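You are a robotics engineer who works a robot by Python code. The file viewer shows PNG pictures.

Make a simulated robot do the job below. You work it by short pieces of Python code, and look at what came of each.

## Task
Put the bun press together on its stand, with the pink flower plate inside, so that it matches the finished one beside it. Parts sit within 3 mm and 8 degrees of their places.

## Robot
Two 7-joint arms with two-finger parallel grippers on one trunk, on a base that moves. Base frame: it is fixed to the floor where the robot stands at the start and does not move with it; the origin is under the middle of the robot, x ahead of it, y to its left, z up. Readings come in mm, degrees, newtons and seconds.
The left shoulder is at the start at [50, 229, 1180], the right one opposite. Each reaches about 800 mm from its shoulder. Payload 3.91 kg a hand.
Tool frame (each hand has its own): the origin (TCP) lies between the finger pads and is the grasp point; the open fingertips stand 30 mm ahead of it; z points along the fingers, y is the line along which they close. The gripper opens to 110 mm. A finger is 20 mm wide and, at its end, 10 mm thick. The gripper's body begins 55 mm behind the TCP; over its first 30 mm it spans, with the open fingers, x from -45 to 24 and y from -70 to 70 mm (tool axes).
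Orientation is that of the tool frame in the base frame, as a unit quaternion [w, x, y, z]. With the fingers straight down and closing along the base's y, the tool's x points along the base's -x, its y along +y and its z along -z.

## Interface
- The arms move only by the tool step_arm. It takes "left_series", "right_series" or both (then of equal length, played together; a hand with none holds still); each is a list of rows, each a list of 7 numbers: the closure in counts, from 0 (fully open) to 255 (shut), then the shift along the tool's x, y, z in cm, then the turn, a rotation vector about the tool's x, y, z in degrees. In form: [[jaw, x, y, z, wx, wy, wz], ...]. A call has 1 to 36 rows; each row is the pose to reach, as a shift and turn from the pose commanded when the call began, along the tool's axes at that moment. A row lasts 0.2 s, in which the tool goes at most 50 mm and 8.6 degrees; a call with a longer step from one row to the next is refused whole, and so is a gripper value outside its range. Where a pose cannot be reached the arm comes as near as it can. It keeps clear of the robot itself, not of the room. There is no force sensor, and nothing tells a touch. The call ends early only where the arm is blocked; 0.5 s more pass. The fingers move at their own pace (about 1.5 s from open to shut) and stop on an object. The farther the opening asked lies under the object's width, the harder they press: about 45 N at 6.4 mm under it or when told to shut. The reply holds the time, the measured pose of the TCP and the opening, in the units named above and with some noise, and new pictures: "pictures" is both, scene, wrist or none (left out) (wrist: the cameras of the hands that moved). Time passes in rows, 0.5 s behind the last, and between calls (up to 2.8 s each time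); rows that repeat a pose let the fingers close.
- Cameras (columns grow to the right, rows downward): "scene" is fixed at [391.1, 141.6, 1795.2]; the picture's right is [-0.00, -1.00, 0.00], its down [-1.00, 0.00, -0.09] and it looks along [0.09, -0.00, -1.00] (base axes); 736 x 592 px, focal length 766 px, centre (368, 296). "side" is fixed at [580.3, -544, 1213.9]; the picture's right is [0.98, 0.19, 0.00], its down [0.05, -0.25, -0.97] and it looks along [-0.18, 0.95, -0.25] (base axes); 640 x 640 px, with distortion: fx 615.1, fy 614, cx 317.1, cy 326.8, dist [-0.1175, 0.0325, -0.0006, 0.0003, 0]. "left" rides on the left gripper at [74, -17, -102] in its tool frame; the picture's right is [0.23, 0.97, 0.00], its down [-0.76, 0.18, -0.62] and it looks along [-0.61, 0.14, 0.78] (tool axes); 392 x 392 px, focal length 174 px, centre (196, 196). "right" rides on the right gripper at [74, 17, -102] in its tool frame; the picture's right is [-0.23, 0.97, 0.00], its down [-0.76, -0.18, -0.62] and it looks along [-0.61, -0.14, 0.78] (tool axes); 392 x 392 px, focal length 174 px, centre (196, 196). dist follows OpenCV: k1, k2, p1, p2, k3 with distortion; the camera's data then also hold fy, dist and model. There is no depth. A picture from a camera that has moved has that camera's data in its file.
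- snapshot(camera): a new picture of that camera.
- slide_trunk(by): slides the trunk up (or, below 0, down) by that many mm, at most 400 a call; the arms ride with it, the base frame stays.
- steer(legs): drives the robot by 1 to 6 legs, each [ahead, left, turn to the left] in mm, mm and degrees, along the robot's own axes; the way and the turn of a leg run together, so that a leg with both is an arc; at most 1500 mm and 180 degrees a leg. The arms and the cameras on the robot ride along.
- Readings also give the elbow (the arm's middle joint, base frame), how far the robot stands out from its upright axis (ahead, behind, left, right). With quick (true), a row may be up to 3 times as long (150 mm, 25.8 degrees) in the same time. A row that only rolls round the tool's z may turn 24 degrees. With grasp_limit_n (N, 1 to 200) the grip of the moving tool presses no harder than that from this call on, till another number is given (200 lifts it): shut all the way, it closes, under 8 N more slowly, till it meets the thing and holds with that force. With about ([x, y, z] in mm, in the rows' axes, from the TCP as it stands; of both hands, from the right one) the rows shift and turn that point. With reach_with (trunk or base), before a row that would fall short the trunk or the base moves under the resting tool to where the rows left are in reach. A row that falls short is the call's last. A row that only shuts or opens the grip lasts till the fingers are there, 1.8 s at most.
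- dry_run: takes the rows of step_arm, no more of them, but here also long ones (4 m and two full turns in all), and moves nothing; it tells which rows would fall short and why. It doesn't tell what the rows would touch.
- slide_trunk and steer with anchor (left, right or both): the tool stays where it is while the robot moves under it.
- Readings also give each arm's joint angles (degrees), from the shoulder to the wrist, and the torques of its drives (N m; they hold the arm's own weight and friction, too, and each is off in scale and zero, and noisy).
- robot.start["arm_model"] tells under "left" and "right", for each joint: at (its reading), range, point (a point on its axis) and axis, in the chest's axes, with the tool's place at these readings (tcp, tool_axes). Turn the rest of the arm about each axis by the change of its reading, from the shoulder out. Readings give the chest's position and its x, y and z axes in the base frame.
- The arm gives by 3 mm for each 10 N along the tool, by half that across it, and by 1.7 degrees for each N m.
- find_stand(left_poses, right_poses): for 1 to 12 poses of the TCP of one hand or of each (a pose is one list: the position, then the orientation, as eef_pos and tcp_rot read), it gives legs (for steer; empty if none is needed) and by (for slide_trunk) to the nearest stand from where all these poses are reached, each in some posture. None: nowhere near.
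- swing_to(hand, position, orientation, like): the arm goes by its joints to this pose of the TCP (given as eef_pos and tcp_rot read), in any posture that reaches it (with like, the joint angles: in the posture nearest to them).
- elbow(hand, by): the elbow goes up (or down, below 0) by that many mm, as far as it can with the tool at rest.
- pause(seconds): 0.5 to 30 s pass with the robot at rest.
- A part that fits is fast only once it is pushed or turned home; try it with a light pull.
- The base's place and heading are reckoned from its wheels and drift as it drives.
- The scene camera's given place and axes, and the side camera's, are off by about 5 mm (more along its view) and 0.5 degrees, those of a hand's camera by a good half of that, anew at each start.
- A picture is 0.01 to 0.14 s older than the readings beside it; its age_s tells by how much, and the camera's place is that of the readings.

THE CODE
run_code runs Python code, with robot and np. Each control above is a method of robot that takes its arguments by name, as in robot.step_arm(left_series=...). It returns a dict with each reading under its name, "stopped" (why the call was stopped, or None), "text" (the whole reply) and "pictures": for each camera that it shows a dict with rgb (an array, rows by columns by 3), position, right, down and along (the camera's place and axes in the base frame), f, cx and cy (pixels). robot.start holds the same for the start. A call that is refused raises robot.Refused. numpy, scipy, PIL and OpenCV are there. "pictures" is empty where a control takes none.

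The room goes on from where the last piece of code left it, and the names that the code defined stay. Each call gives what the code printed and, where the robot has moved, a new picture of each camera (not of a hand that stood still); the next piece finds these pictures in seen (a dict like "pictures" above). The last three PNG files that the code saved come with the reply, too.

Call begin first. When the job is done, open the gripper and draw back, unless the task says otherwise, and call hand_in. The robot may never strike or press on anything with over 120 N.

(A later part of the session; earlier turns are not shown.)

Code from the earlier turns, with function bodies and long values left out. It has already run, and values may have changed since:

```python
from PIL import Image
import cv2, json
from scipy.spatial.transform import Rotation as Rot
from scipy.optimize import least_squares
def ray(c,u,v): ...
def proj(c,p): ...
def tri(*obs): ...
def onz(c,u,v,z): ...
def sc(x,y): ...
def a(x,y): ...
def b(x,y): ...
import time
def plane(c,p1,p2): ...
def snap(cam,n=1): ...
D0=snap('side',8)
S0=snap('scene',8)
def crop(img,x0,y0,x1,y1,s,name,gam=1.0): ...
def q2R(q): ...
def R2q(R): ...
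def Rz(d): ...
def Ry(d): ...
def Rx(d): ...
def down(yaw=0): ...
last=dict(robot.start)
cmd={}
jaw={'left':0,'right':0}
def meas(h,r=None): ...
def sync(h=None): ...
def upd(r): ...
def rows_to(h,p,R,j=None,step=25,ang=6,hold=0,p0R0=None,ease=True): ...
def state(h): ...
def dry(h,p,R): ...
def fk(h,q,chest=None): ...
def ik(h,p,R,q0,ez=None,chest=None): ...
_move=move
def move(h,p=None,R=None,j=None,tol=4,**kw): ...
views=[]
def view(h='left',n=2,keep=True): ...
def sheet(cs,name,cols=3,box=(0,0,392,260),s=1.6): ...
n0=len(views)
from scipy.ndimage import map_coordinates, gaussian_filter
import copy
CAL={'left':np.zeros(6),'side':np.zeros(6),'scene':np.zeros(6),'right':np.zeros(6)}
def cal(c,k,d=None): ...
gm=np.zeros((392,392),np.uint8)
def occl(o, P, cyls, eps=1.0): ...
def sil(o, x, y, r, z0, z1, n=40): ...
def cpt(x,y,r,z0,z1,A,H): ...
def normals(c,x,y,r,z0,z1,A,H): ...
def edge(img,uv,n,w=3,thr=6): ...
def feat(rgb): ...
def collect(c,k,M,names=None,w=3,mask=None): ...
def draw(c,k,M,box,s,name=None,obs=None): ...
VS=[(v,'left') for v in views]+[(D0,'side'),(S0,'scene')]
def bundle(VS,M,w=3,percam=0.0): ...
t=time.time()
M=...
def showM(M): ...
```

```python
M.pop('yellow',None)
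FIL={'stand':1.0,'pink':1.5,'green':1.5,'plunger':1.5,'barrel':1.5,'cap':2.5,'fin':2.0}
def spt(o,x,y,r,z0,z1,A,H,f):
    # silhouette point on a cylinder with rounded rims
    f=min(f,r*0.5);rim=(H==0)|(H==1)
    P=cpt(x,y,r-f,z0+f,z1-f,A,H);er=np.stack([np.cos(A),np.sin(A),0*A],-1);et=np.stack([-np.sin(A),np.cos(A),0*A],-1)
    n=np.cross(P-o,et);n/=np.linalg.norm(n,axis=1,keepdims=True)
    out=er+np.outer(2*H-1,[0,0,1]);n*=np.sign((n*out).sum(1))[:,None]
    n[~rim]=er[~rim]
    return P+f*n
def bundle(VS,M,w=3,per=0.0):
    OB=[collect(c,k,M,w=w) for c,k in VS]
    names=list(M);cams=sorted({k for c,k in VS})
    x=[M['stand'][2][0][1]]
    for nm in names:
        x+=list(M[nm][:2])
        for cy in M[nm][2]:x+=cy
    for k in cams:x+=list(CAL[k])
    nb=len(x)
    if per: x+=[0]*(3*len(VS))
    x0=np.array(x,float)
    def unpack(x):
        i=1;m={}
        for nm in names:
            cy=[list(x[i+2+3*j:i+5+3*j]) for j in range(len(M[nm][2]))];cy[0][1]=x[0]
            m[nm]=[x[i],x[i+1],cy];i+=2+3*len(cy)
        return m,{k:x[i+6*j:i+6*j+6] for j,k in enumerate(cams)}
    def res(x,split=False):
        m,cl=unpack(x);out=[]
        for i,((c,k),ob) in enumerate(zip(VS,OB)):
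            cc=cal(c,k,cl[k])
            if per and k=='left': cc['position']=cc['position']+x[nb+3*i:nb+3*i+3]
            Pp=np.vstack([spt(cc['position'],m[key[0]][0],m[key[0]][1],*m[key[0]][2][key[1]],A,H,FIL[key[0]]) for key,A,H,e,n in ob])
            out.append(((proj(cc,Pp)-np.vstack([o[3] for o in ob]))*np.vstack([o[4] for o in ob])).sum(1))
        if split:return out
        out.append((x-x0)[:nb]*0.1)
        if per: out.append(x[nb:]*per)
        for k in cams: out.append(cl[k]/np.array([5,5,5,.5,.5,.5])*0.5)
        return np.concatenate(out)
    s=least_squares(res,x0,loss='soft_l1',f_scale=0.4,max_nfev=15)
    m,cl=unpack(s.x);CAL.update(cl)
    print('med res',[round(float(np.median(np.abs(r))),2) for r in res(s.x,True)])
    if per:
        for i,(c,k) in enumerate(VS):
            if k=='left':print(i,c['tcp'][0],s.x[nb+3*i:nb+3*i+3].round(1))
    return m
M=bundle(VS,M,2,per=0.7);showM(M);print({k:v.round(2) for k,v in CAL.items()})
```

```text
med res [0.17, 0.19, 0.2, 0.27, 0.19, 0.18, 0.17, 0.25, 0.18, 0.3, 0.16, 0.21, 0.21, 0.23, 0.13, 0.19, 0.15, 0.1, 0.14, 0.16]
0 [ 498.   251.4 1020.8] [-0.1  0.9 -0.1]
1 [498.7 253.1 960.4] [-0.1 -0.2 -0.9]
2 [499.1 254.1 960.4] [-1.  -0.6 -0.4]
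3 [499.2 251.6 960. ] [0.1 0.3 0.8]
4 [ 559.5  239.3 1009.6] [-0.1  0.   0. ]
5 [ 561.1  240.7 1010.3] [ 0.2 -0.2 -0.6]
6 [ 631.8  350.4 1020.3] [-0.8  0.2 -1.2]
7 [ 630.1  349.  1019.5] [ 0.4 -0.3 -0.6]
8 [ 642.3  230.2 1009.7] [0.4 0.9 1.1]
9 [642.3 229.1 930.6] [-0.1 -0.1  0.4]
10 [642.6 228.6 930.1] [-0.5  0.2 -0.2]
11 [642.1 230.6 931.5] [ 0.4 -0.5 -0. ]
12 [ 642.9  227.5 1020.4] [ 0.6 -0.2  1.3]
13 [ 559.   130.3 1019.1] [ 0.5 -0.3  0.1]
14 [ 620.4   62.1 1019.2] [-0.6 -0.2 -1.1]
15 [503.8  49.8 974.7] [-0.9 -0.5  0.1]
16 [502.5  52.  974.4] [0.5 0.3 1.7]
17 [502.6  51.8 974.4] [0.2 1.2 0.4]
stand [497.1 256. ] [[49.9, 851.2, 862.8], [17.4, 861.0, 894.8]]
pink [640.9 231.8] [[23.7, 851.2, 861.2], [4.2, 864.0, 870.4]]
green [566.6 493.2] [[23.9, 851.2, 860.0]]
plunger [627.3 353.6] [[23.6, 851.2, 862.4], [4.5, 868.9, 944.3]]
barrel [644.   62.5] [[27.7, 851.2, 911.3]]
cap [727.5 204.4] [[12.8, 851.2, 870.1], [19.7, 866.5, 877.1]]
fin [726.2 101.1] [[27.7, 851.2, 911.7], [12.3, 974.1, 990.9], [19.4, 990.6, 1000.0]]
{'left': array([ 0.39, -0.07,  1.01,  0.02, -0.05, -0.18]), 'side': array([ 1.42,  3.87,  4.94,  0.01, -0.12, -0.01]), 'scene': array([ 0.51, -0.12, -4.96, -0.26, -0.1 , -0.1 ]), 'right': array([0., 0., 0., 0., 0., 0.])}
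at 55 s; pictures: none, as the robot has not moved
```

```python
ZB=851.2
PART={'stand':([[49.9,0,11.6],[17.4,11.6,43.6]],1.0),
 'pink':([[23.7,0,10],[4.3,10,19.2]],1.5),'green':([[23.7,0,10]],1.5),
 'plunger':([[23.6,0,11.2],[4.5,11.2,93.6]],1.5),
 'barrel':([[27.7,0,60.2]],1.5),
 'cap':([[12.4,0,16],[19.6,16,26]],2.3),
 'fin':([[27.7,0,60.4],[12.3,123,139.4],[19.5,139.4,148.8]],2.0),
 'spring':([[8.2,0,59]],0.8)}
WD={k:np.array([M[k][0],M[k][1],ZB,0,0]) for k in M}
WD['spring']=np.array([501.5,51,ZB,0,0])
def oR(w): return Rot.from_rotvec([w[3],w[4],0],degrees=True).as_matrix()
def tolocal(cc,w):
    R=oR(w);o=dict(cc);o['position']=R.T@(cc['position']-w[:3])
    for k in('right','down','along'):o[k]=R.T@cc[k]
    return o
def gboxes(w):
    g=w/2;m=1.5
    B=[([-10-m,g-m,-45],[10+m,g+11+m,30+m]),([-10-m,g,-45],[10+m,g+17+m,8]),([-14,g,-60],[14,g+22,-35])]
    B+=[([a[0],-b[1],a[2]],[b[0],-a[1],b[2]]) for a,b in B]
    B.append(([-47,-75,-200],[26,75,-53]))
    return B
def boxocc(o,P,tcp,w):
    p,R=tcp;o=R.T@(o-p);P=(P-p)@R;d=P-o;d[np.abs(d)<1e-9]=1e-9;out=np.zeros(len(P),bool);beh=np.zeros(len(P),bool)
    for lo,hi in gboxes(w):
        t0=(np.array(lo)-o)/d;t1=(np.array(hi)-o)/d
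        a=np.minimum(t0,t1).max(1);b=np.maximum(t0,t1).min(1)
        out|=(a<b)&(b>0)&(a<1.15)
    return out
def collect2(c,k,W,names,w=3,thr=6):
    cc=cal(c,k);cc['position']=cc['position']+c.get('dp',0);F=feat(c['rgb']);obs=[];h,wd=F.shape[:2]
    for nm in names:
        lc=tolocal(cc,W[nm]);o=lc['position'];cyls,f=PART[nm]
        for i,cy in enumerate(cyls):
            A,H=sil(o,0,0,*cy,n=56 if cy[0]>9 else 10);Pl=spt(o,0,0,*cy,A,H,f)
            if ((Pl-o)@lc['along']).min()<30: continue
            _,n=normals(lc,0,0,*cy,A,H);uv=proj(lc,Pl)
            ok=(uv[:,0]>6)&(uv[:,0]<wd-6)&(uv[:,1]>6)&(uv[:,1]<h-6)
            Pw=Pl@oR(W[nm]).T+W[nm][:3]
            if 'ltcp' in c: ok&=~boxocc(cc['position'],Pw,c['ltcp'],c['ljaw'])
            if k=='right': ok&=~boxocc(cc['position'],Pw,c['tcp'],c['jaw'])
            for n2 in W:
                R2=oR(W[n2]);o2=R2.T@(cc['position']-W[n2][:3]);P2=(Pw-W[n2][:3])@R2
                cs=[(0,0,*c2) for j,c2 in enumerate(PART[n2][0]) if (n2,j)!=(nm,i)]
                ok&=~occl(o2,P2,cs,eps=1.2)
                if n2==nm and i>0: ok&=~occl(o2,o2+(P2-o2)*1.6,cs,eps=2)
            if ok.sum()<2: continue
            e,k2=edge(F,uv[ok],n[ok],w,thr)
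            if k2.sum()>=2: obs.append((nm,i,A[ok][k2],H[ok][k2],e[k2],n[ok][k2]))
    return obs
def locate(VS,W,free,ref=('stand',),ws=(4,2,2),prior=(.05,.05,.05,.15,.15),per=0.4,verbose=True):
    # free: name -> indices of [x,y,z,rx,ry] to fit
    W={k:np.array(v,float) for k,v in W.items()};W0={k:v.copy() for k,v in W.items()};names=list(free)+[r for r in ref if r not in free]
    idx=[(nm,i) for nm in free for i in free[nm]];hv=[j for j,(c,k) in enumerate(VS) if k in('left','right')]
    for c,k in VS: c['dp']=np.zeros(3)
    for w in ws:
        OB=[collect2(c,k,W,names,w) for c,k in VS];CC=[cal(c,k) for c,k in VS]
        x0=np.array([W[nm][i] for nm,i in idx]+[v for j in hv for v in VS[j][0]['dp']])
        def un(x):
            W2={k:v.copy() for k,v in W.items()}
            for (nm,i),v in zip(idx,x):W2[nm][i]=v
            return W2,{j:x[len(idx)+3*a:len(idx)+3*a+3] for a,j in enumerate(hv)}
        def res(x,split=False):
            W2,dp=un(x);out=[];lab=[]
            for j,ob in enumerate(OB):
                cc=dict(CC[j]);cc['position']=cc['position']+dp.get(j,0)
                for nm,i,A,H,e,n in ob:
                    lc=tolocal(cc,W2[nm])
                    out.append(((np.atleast_2d(proj(lc,spt(lc['position'],0,0,*PART[nm][0][i],A,H,PART[nm][1])))-e)*n).sum(1));lab.append((VS[j][1],nm,i))
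            if split:return list(zip(lab,out))
            out.append(np.array([(W2[nm][i]-W0[nm][i])*prior[i] for nm,i in idx]));out.append(x[len(idx):]*per)
            return np.concatenate(out)
        s=least_squares(res,x0,loss='soft_l1',f_scale=0.3,max_nfev=20);W,dp=un(s.x)
        for j in dp:VS[j][0]['dp']=dp[j]
    if verbose:
        sd=np.sqrt(np.diag(np.linalg.inv(s.jac.T@s.jac)))*0.35
        for nm in free: print(nm,W[nm].round(2),'sd',[round(float(v),2) for (a,i),v in zip(idx,sd) if a==nm])
        print(' dp',[v.round(1) for v in dp.values()],' res',[(l[0][:2],l[1][:4],l[2],len(r),round(float(np.median(np.abs(r))),2)) for l,r in res(s.x,True) if l[1] in free][:10])
    for (c,k),ob in zip(VS,OB):c['obs']=ob
    return W
def draw2(c,k,W,center,half,size=700,name=None,model=True,gam=1.0):
    cc=cal(c,k);cc['position']=cc['position']+c.get('dp',0)
    u=proj(cc,np.array(center,float));x0,y0=int(u[0]-half),int(u[1]-half);s=size/(2*half)
    im=np.array(Image.fromarray((255*(c['rgb'].clip(0,255)/255)**gam).astype(np.uint8)).crop((x0,y0,x0+2*half,y0+2*half)).resize((size,size),Image.LANCZOS))
    if model:
        th=np.linspace(0,2*np.pi,48)
        for nm in W:
            lc=tolocal(cc,W[nm])
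            for cy in PART[nm][0]:
                for hh in(0,1):
                    Pp=cpt(0,0,*cy,th,th*0+hh)
                    if ((Pp-lc['position'])@lc['along']).min()<20: continue
                    for p in ((proj(lc,Pp)-[x0,y0])*s-0.5).clip(-1e4,1e4): cv2.circle(im,(int(round(p[0])),int(round(p[1]))),1,(255,0,0) if hh else (0,0,255),-1)
        for ob in c.get('obs',[]):
            for p in (ob[4]-[x0,y0])*s-0.5: cv2.circle(im,(int(round(p[0])),int(round(p[1]))),2,(0,255,0),-1)
    if name: Image.fromarray(im).save(name)
    return im
def look(cams=('left','side'),n=2):
    upd(robot.pause(seconds=0.5));out=[]
    for k in cams:
        c=snap(k,n);c['ltcp']=meas('left');c['ljaw']=last['left_grip_width']
        if k in('left','right'):c['tcp']=meas(k);c['jaw']=last[k+'_grip_width']
        out.append((c,k))
    return out
def show(VS,W,center,name='a.png',model=True,half={'left':60,'side':50,'scene':55,'right':60},size=700,gam=1.0):
    Image.fromarray(np.hstack([draw2(c,k,W,center,half[k],size,model=model,gam=gam) for c,k in VS])).save(name)
def cnt(mm): return int(round((110-mm)/110*255))
move('left',[560,200,1000],down(15),ang=8)
move('left',[640.9,231.8,960],down(15),j=cnt(68))
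move('left',[640.9,231.8,905],step=15)
V=look();Wn=locate(V,WD,{'pink':[0,1]},ref=('cap','plunger'));show(V,Wn,Wn['pink'][:3]+[0,0,10])
print('true tcp',meas('left')[0]+V[0][0]['dp'])
```

```text
left t 56.9 pos [559.2 198.5 998.7] err [-0.8 -1.5 -1.3] rot err [-0.34 -0.04 -0.05] w 109.8 elbow [377.1, 436.2, 1149.5] chest z 1196.0
left t 58.1 pos [639.8 231.7 959. ] err [-1.1 -0.1 -1. ] rot err [-0.01  0.11 -0.07] w 68.9 elbow [398.0, 409.6, 1137.5] chest z 1193.6
left t 59.3 pos [640.5 232.5 904.4] err [-0.4  0.7 -0.6] rot err [-0.1  -0.13 -0.3 ] w 68.9 elbow [395.1, 404.4, 1116.3] chest z 1193.6
pink [640.88 231.86 851.2    0.     0.  ] sd [0.09, 0.19]
 dp [array([ 1.6, -0.1,  0.5])]  res [('le', 'pink', 0, 59, 0.27), ('si', 'pink', 0, 30, 0.24)]
true tcp [642.04145496 232.22418527 905.26698466]
at 60 s; pictures: scene, left, side, a.png
```

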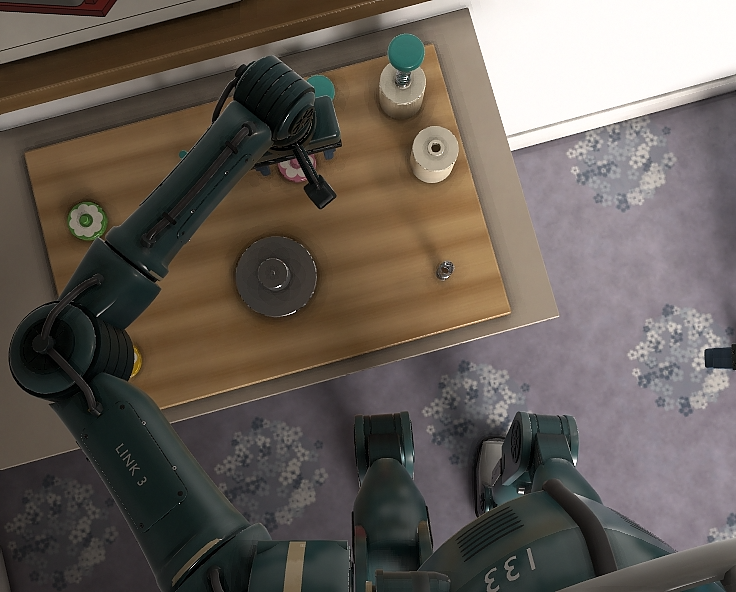

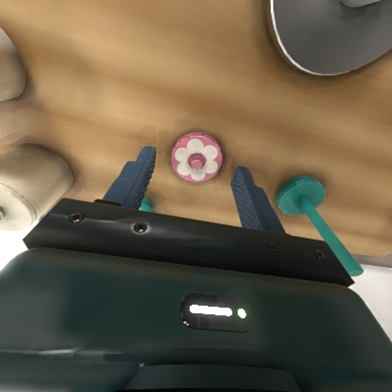

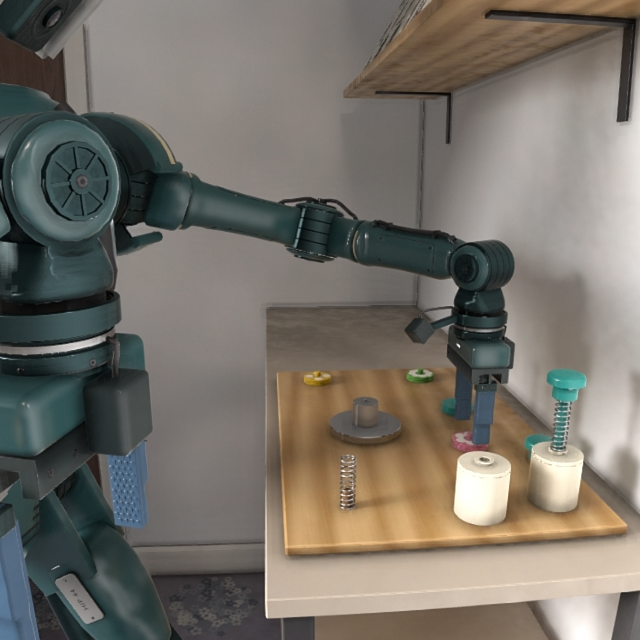

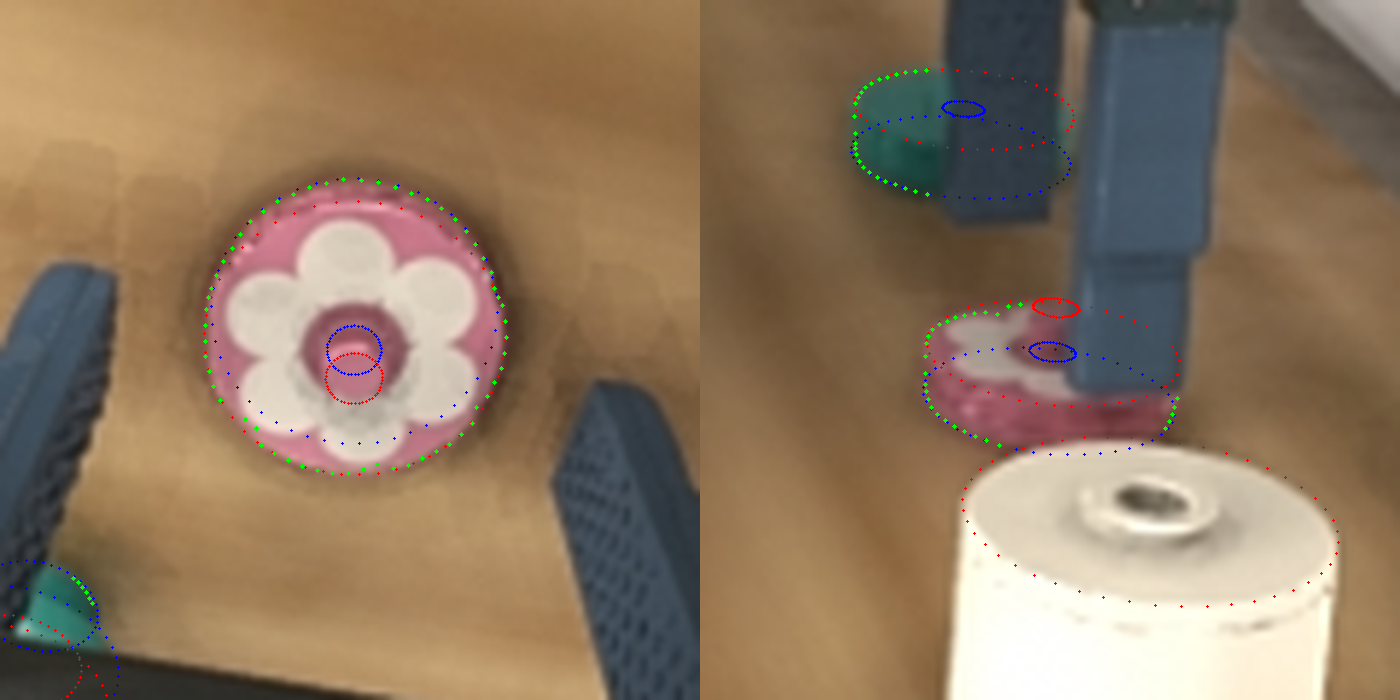

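```python
move('left',[640.3,231.7,883.5],step=6)
V=look();Wn=locate(V,WD,{'pink':[0,1]},ref=('cap','plunger'))
def fingers(c,k,im,center,half,size=700):
    cc=cal(c,k);u=proj(cc,np.array(center,float));x0,y0=int(u[0]-half),int(u[1]-half);s=size/(2*half)
    p,R=c['ltcp'];g=c['ljaw']/2
    for sx in(-10,10):
        for y in(-g-10,-g,g,g+10):
            q=(proj(cc,p+R@np.array([sx,y,30]))-[x0,y0])*s;cv2.circle(im,(int(q[0]),int(q[1])),3,(255,255,0),-1)
    return im
ce=Wn['pink'][:3]+[0,0,10]
Image.fromarray(np.hstack([fingers(c,k,draw2(c,k,Wn,ce,h),ce,h) for (c,k),h in zip(V,(65,45))])).save('a.png')
print('true tcp',meas('left')[0]+V[0][0]['dp'])
```

```text
left t 60.9 pos [639.9 231.4 884.6] err [-0.4 -0.3  1.1] rot err [ 0.   0.  -0.3] w 68.9 elbow [393.1, 404.7, 1104.2] chest z 1193.6
pink [640.69 232.83 851.2    0.     0.  ] sd [0.1, 0.23]
 dp [array([ 0.7, -0.1, -1.4])]  res [('le', 'pink', 0, 59, 0.19), ('si', 'pink', 0, 17, 0.25)]
true tcp [640.61455099 231.25782866 883.45314549]
at 61 s; pictures: scene, left, side, a.png
```

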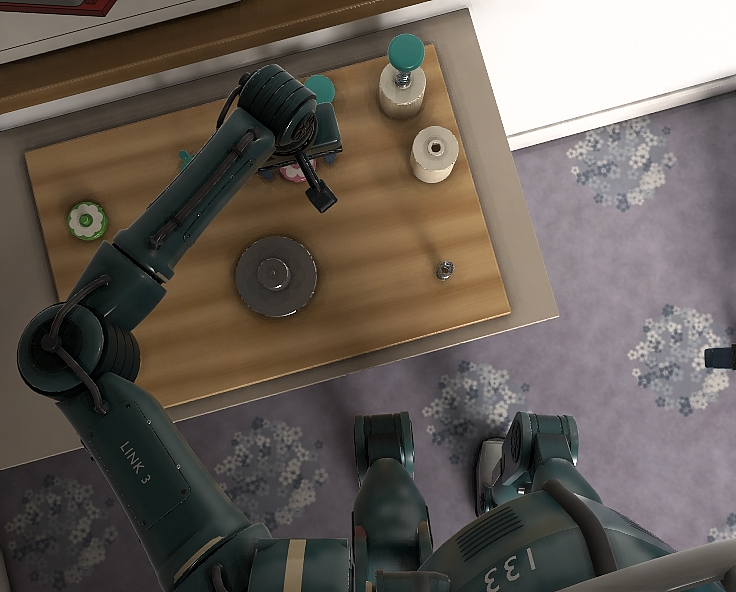

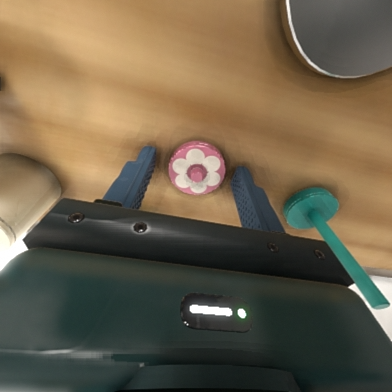

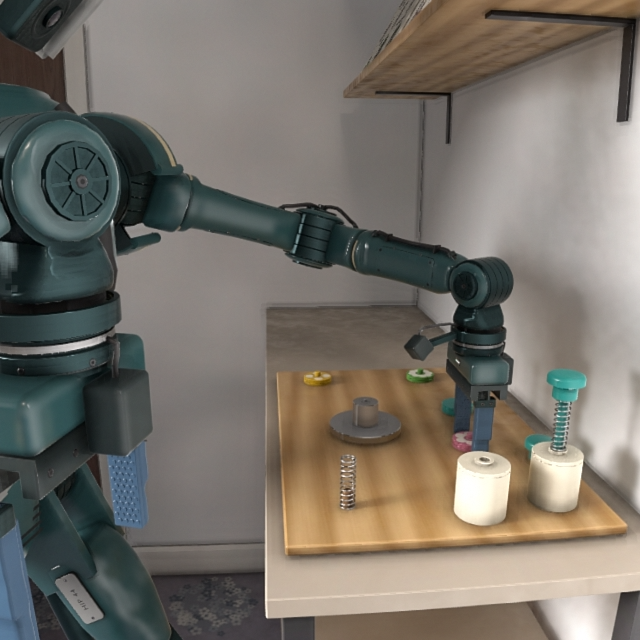

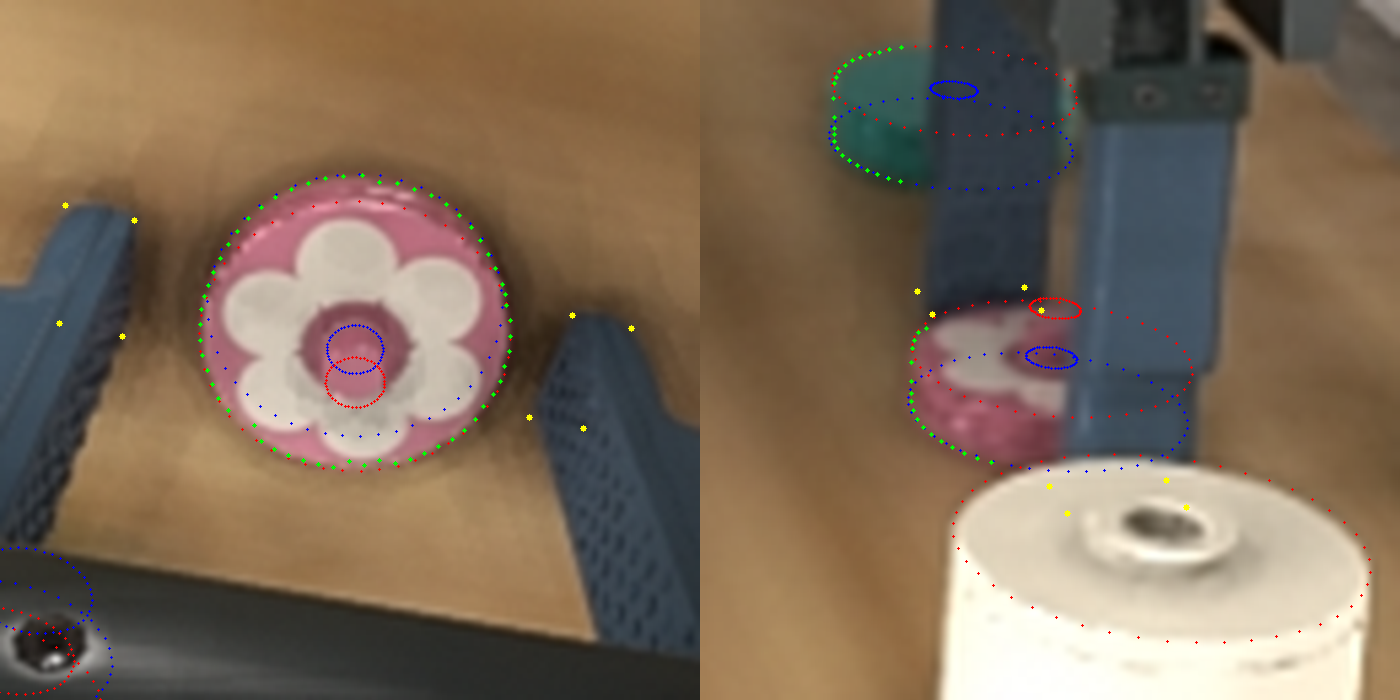

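```python
def grip(h,j,lim=None,n=6):
    jaw[h]=j;kw={} if lim is None else {'grasp_limit_n':lim}
    r=upd(robot.step_arm(**{h+'_series':[[j,0,0,0,0,0,0]]*n},**kw));state(h);return r
move('left',[640.3,232.0,882.8],step=6)
grip('left',cnt(54),n=2)
grip('left',255,20)
move('left',[640.3,232,900],step=6)
move('left',[640.3,232,960],step=15)
V=look()
W=copy.deepcopy(WD);W['pink'][:3]=meas('left')[0]+[0,0,ZB-882.8]
W=locate(V,W,{'pink':[0,1,2,3,4]},ref=('cap','plunger','stand','barrel'));show(V,W,W['pink'][:3]+[0,0,10])
print('true tcp',meas('left')[0]+V[0][0]['dp'])
```

```text
left t 61.9 pos [641.5 232.2 884.2] err [1.2 0.2 1.4] rot err [-0.1  -0.13 -0.3 ] w 68.8 elbow [397.3, 402.2, 1106.2] chest z 1193.6
left t 62.7 pos [641.5 232.1 884.2] err [1.2 0.1 1.4] rot err [-0.1  -0.13 -0.3 ] w 53.4 elbow [397.3, 402.2, 1106.2] chest z 1193.6
left t 64.7 pos [641.5 232.2 884.2] err [1.2 0.2 1.4] rot err [-0.1  -0.13 -0.3 ] w 45.8 elbow [396.8, 402.5, 1107.1] chest z 1193.6
left t 65.7 pos [641.7 231.9 898.6] err [ 1.4 -0.1 -1.4] rot err [-0.1  -0.13 -0.3 ] w 45.8 elbow [393.7, 403.1, 1110.8] chest z 1193.6
left t 67.7 pos [639.9 233.9 959.4] err [-0.4  1.9 -0.6] rot err [-0.1  -0.13 -0.3 ] w 28.4 elbow [397.4, 412.4, 1136.2] chest z 1193.3
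pink [639.47 233.14 924.32   5.73   7.33] sd [0.55, 5.96, 2.2, 2.21, 1.74]
 dp [array([-0.3, -0.8,  1. ])]  res [('si', 'pink', 0, 16, 0.16)]
true tcp [639.63878099 233.14777892 960.41285775]
at 69 s; pictures: scene, left, side, a.png
```

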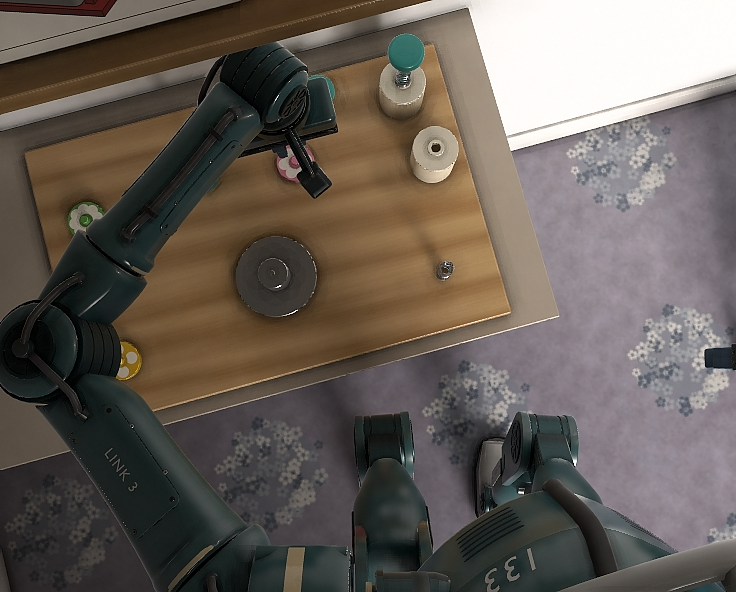

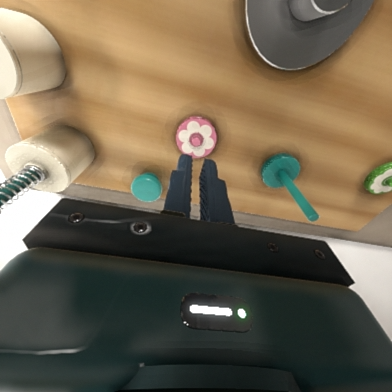

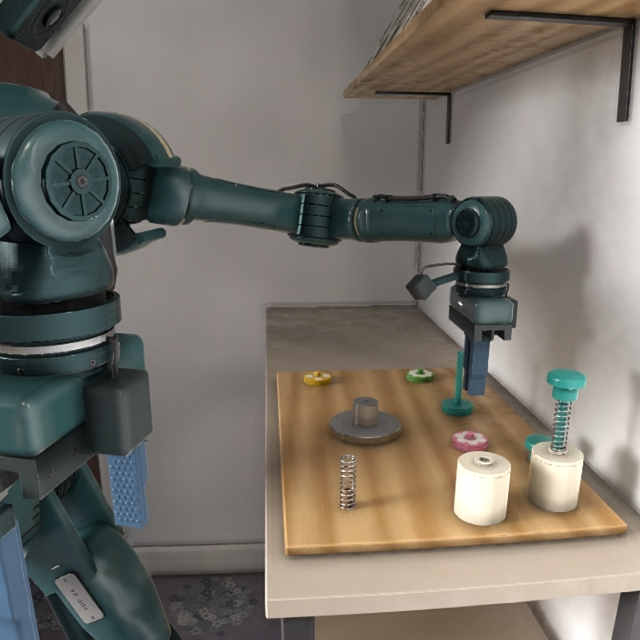

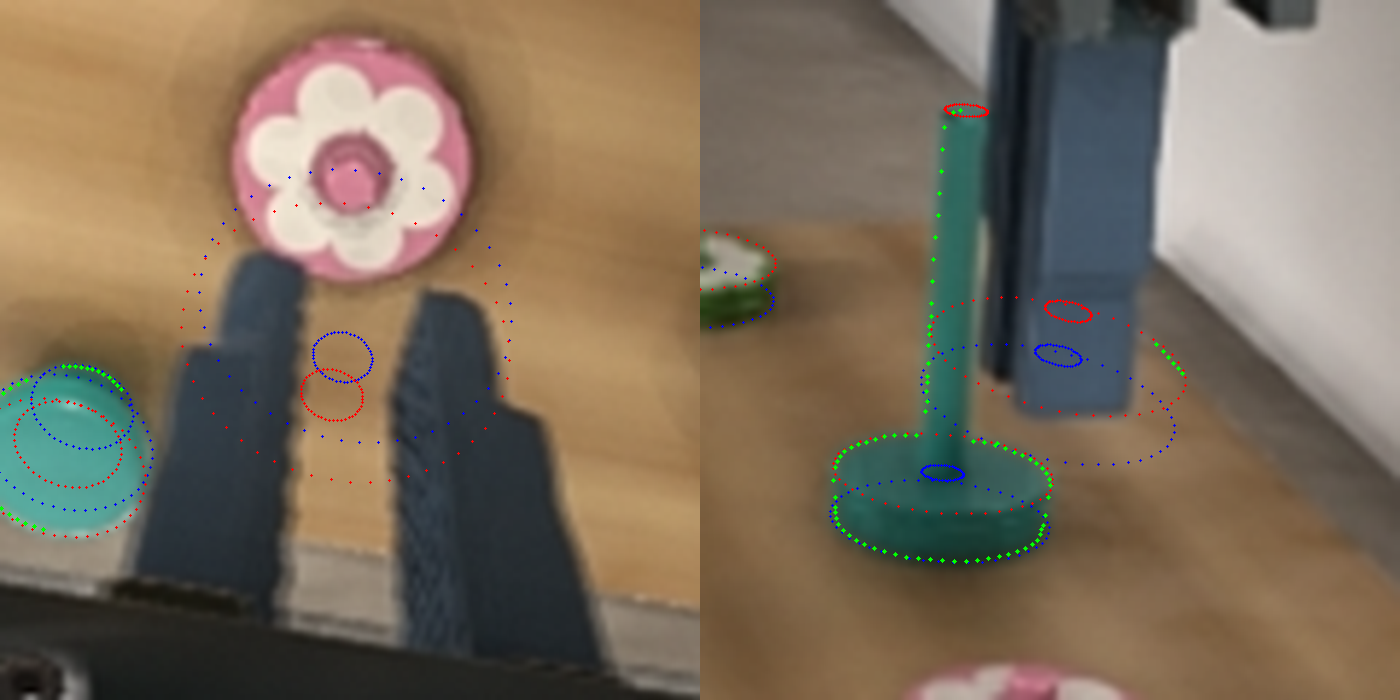

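```python
print(V[0][0]['ljaw']); upd(robot.pause(seconds=0.5)); state('left')
grip('left',cnt(68),n=3)
V=look(('left','side','scene'));WD=locate(V,WD,{'pink':[0,1]},ref=('cap','plunger','stand','barrel'))
show(V,WD,WD['pink'][:3]+[0,0,8],model=False,half={'left':28,'side':26,'scene':28},size=600)
```

```text
16.3
left t 69.3 pos [639.9 233.8 959.4] err [-0.4  1.8 -0.6] rot err [-0.1  -0.13 -0.3 ] w 0.1 elbow [395.6, 411.1, 1134.6] chest z 1193.3
left t 70.8 pos [639.9 233.8 959.4] err [-0.4  1.8 -0.6] rot err [-0.1  -0.13 -0.3 ] w 68.1 elbow [395.6, 411.1, 1134.6] chest z 1193.3
pink [640.88 233.45 851.2    0.     0.  ] sd [0.09, 0.08]
 dp [array([-0.3, -0.7,  0.9])]  res [('le', 'pink', 0, 60, 0.24), ('si', 'pink', 0, 37, 0.26), ('sc', 'pink', 0, 39, 0.27)]
at 71 s; pictures: scene, left, side, a.png
```

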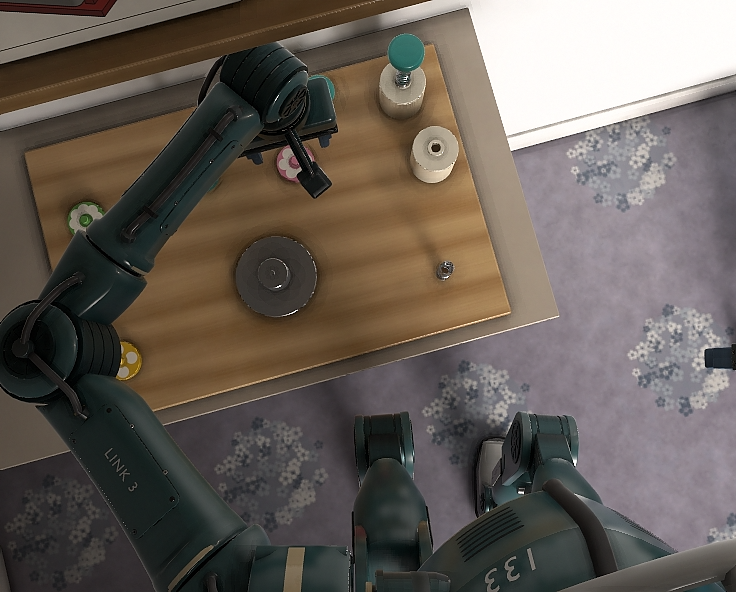

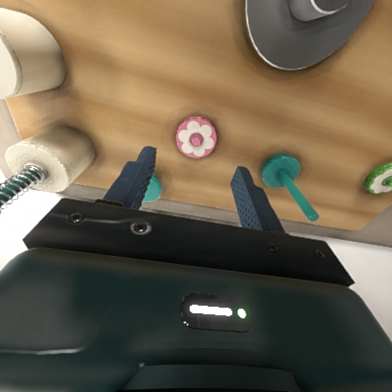

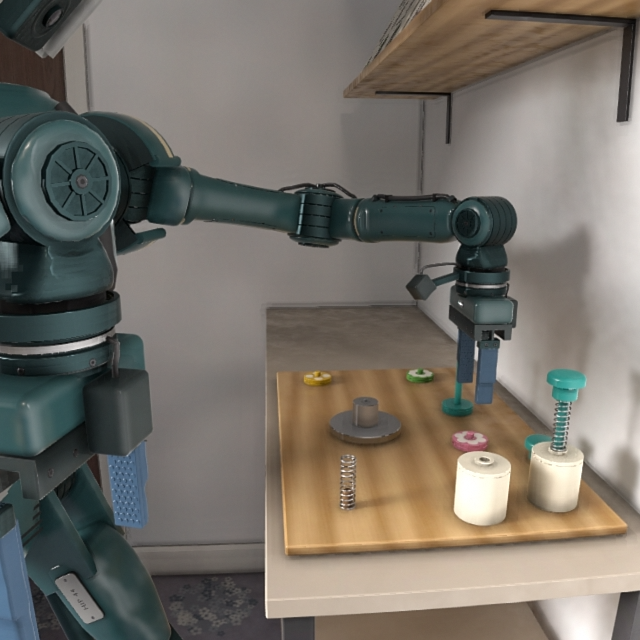

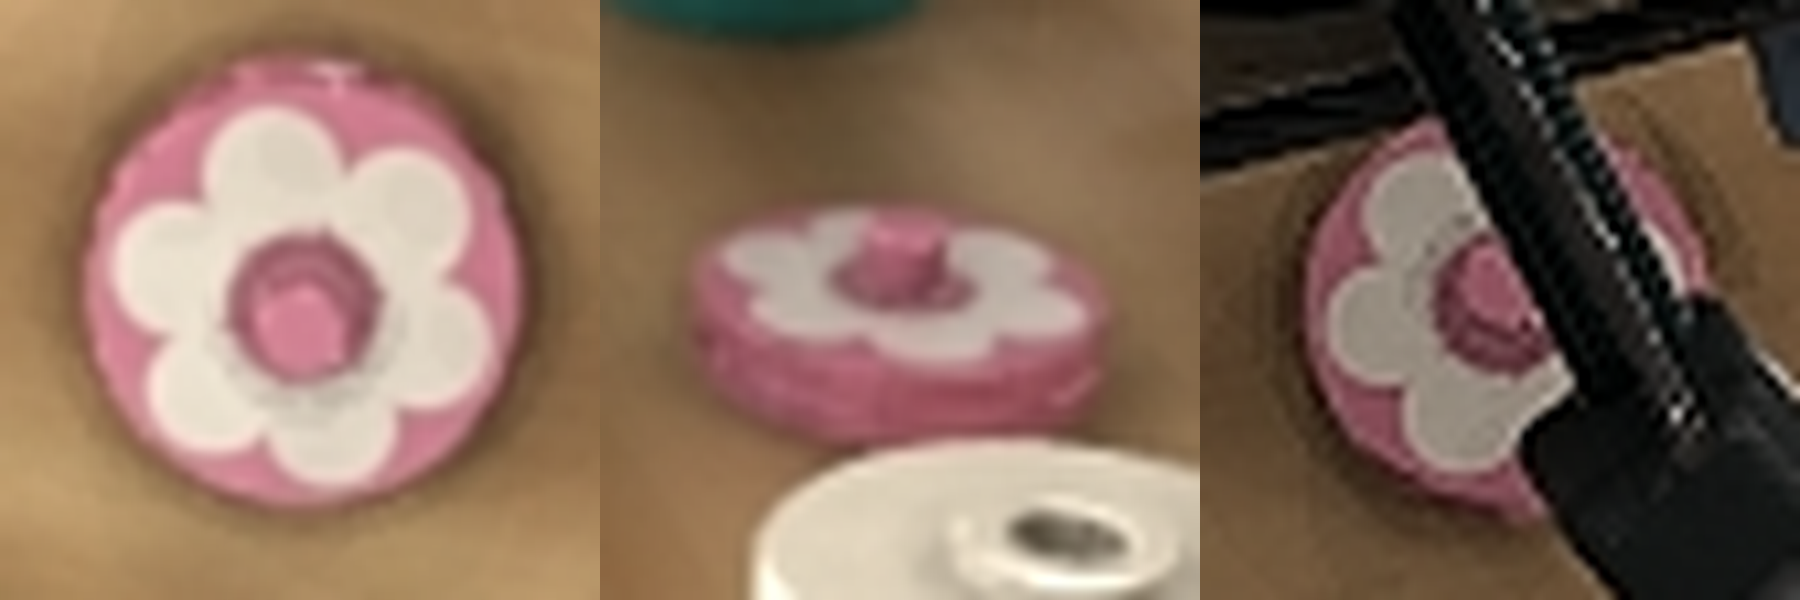

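```python
dry('left',[640.9,233.4,960],down(-75))
move('left',[640.9,233.4,985],down(15))
move('left',[640.9,233.4,985],down(-75),ang=8);print(last['left_joint angles'])
move('left',[640.9,233.4,905],step=15)
move('left',[640.9,233.4,883],step=5)
V=look(n=3);Wn=locate(V,WD,{'pink':[0,1]},ref=('cap','plunger','stand'))
ce=Wn['pink'][:3]+[0,0,10]
Image.fromarray(np.hstack([fingers(c,k,draw2(c,k,Wn,ce,h,800,model=False),ce,h,800) for (c,k),h in zip(V,(65,42))])).save('a.png')
print('true tcp',meas('left')[0]+V[0][0]['dp'])
```

```text
every row is in reach
left t 72.2 pos [640.2 233.6 984.8] err [-0.7  0.2 -0.2] rot err [-0.21 -0.14 -0.3 ] w 68.1 elbow [402.8, 411.0, 1146.0] chest z 1193.3
left t 75.0 pos [640.5 233.5 984.6] err [-0.4  0.1 -0.4] rot err [-0.18  0.14 -0.21] w 68.1 elbow [400.0, 412.3, 1154.4] chest z 1192.8
[79.5, 44.9, -77.5, 86.5, 82.4, -94.4, -34.9]
left t 76.6 pos [640.2 233.4 903.6] err [-0.7  0.  -1.4] rot err [-0.11  0.23 -0.21] w 68.1 elbow [398.4, 409.1, 1118.2] chest z 1192.8
left t 78.0 pos [640.2 234.2 883.8] err [-0.7  0.8  0.8] rot err [-0.25  0.05 -0.21] w 68.0 elbow [398.8, 407.1, 1116.8] chest z 1194.1
pink [640.92 234.19 851.2    0.     0.  ] sd [0.11, 0.16]
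 dp [array([0.8, 0.1, 0. ])]  res [('le', 'pink', 0, 55, 0.18), ('si', 'pink', 0, 39, 0.39)]
true tcp [641.33024272 234.51550133 883.72515572]
at 78 s; pictures: scene, left, side, a.png
```

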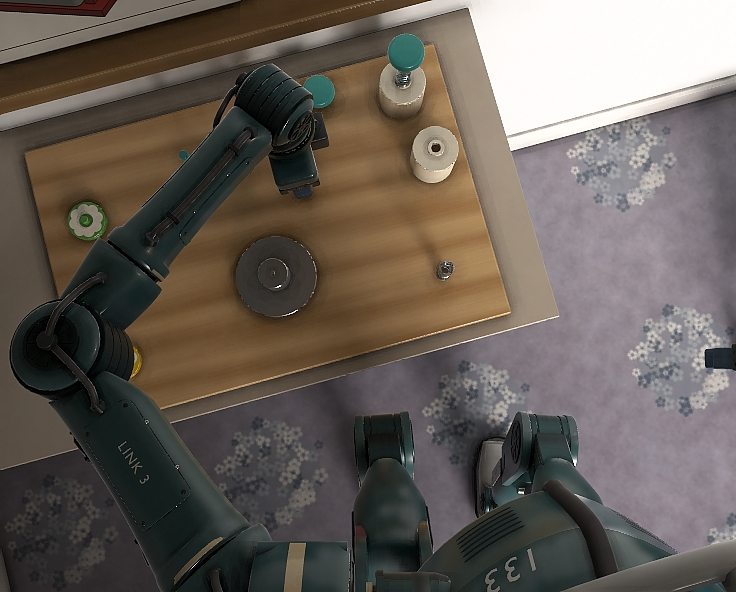

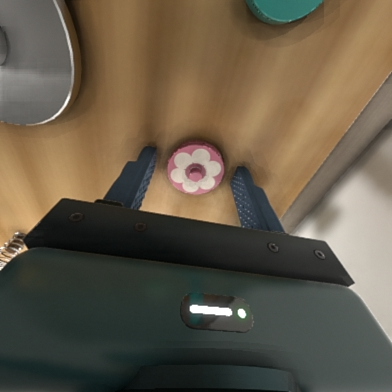

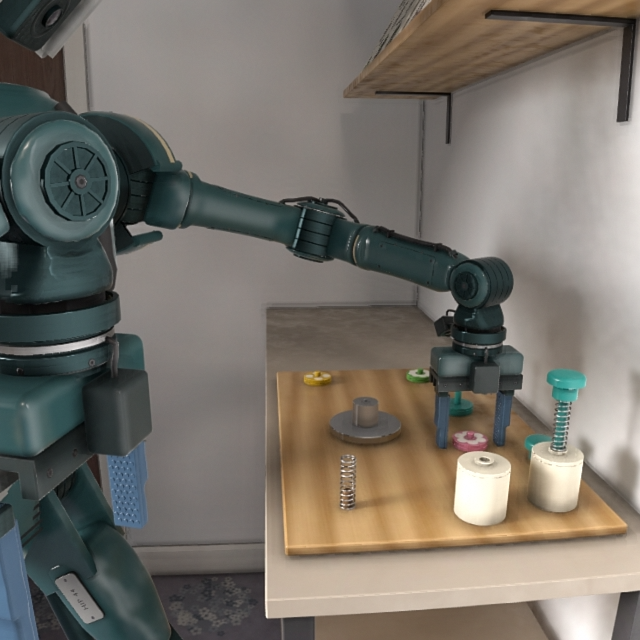

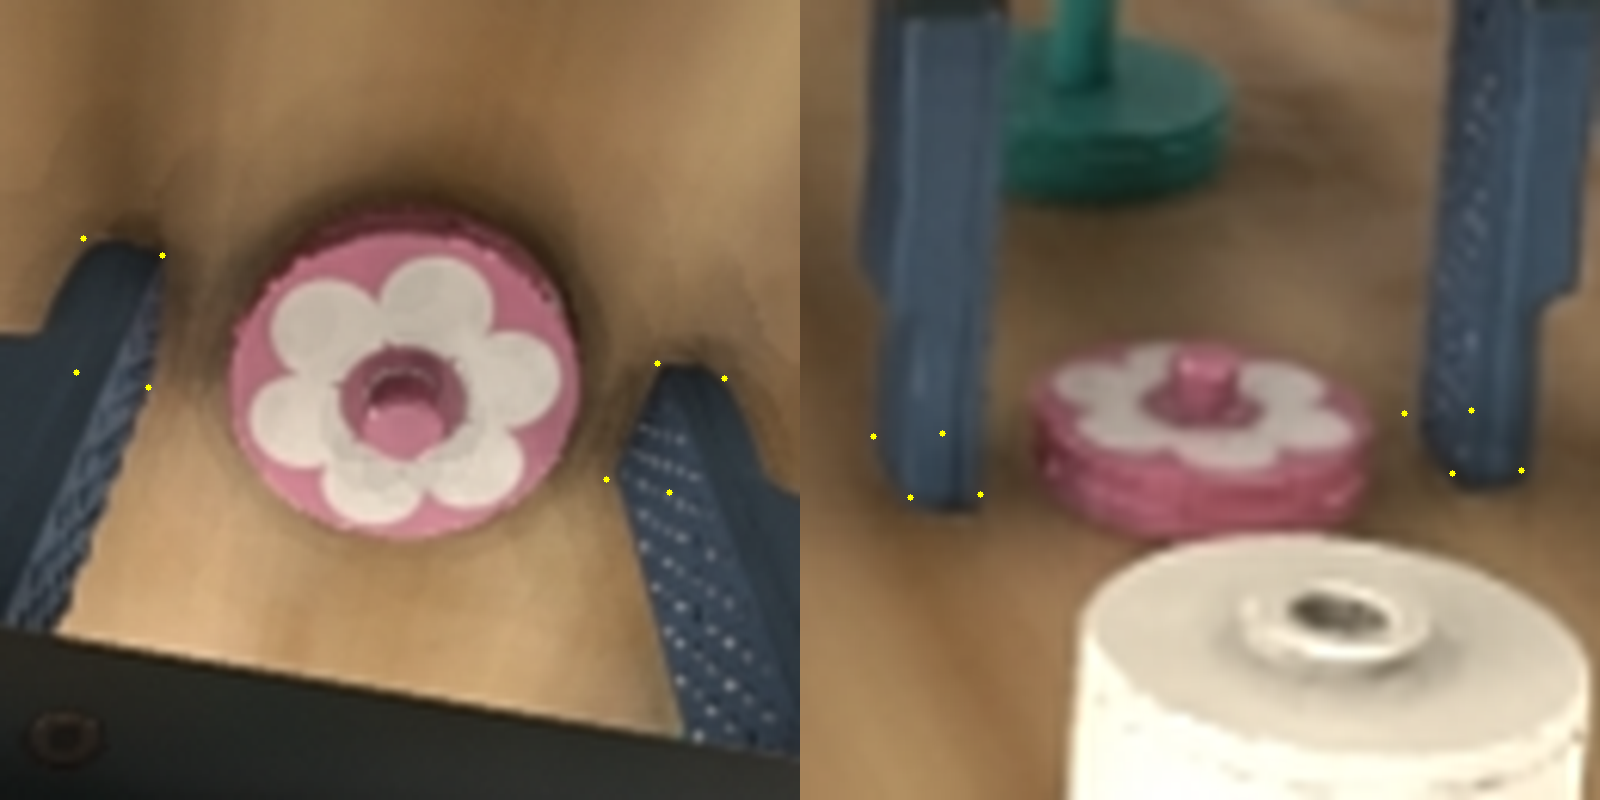

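```python
move('left',[640.9,233.4,882],step=5)
grip('left',cnt(54),n=2)
grip('left',255,35)
Va=look()
move('left',[640.9,233.4,887],step=2.5)
Vb=look()
upd(robot.pause(seconds=3));state('left')
Vc=look()
ims=[]
for V in(Va,Vb,Vc):
    ims.append(np.vstack([draw2(c,k,WD,ce,h,560,model=False) for (c,k),h in zip(V,(45,35))]));print(V[0][0]['ljaw'])
Image.fromarray(np.hstack(ims)).save('a.png')
```

```text
left t 79.0 pos [640.5 234.4 883.7] err [-0.4  1.   1.7] rot err [ 0.    0.   -0.05] w 68.1 elbow [396.0, 402.7, 1114.9] chest z 1194.1
left t 80.2 pos [640.4 234.3 883.7] err [-0.5  0.9  1.7] rot err [-0.07 -0.09 -0.14] w 53.8 elbow [395.2, 404.0, 1117.4] chest z 1194.1
left t 82.0 pos [640.  234.1 883.7] err [-0.9  0.7  1.7] rot err [ 0.02 -0.16 -0.14] w 45.4 elbow [395.2, 404.0, 1117.4] chest z 1194.1
left t 83.3 pos [640.8 233.6 887.8] err [-0.1  0.2  0.8] rot err [ 0.02 -0.16 -0.14] w 45.4 elbow [399.6, 407.5, 1116.1] chest z 1194.0
left t 86.8 pos [640.7 233.9 888. ] err [-0.2  0.5  1. ] rot err [ 0.02 -0.16 -0.14] w 45.4 elbow [399.6, 407.5, 1116.1] chest z 1194.1
45.4
45.4
45.4
at 87 s; pictures: scene, left, side, a.png
```

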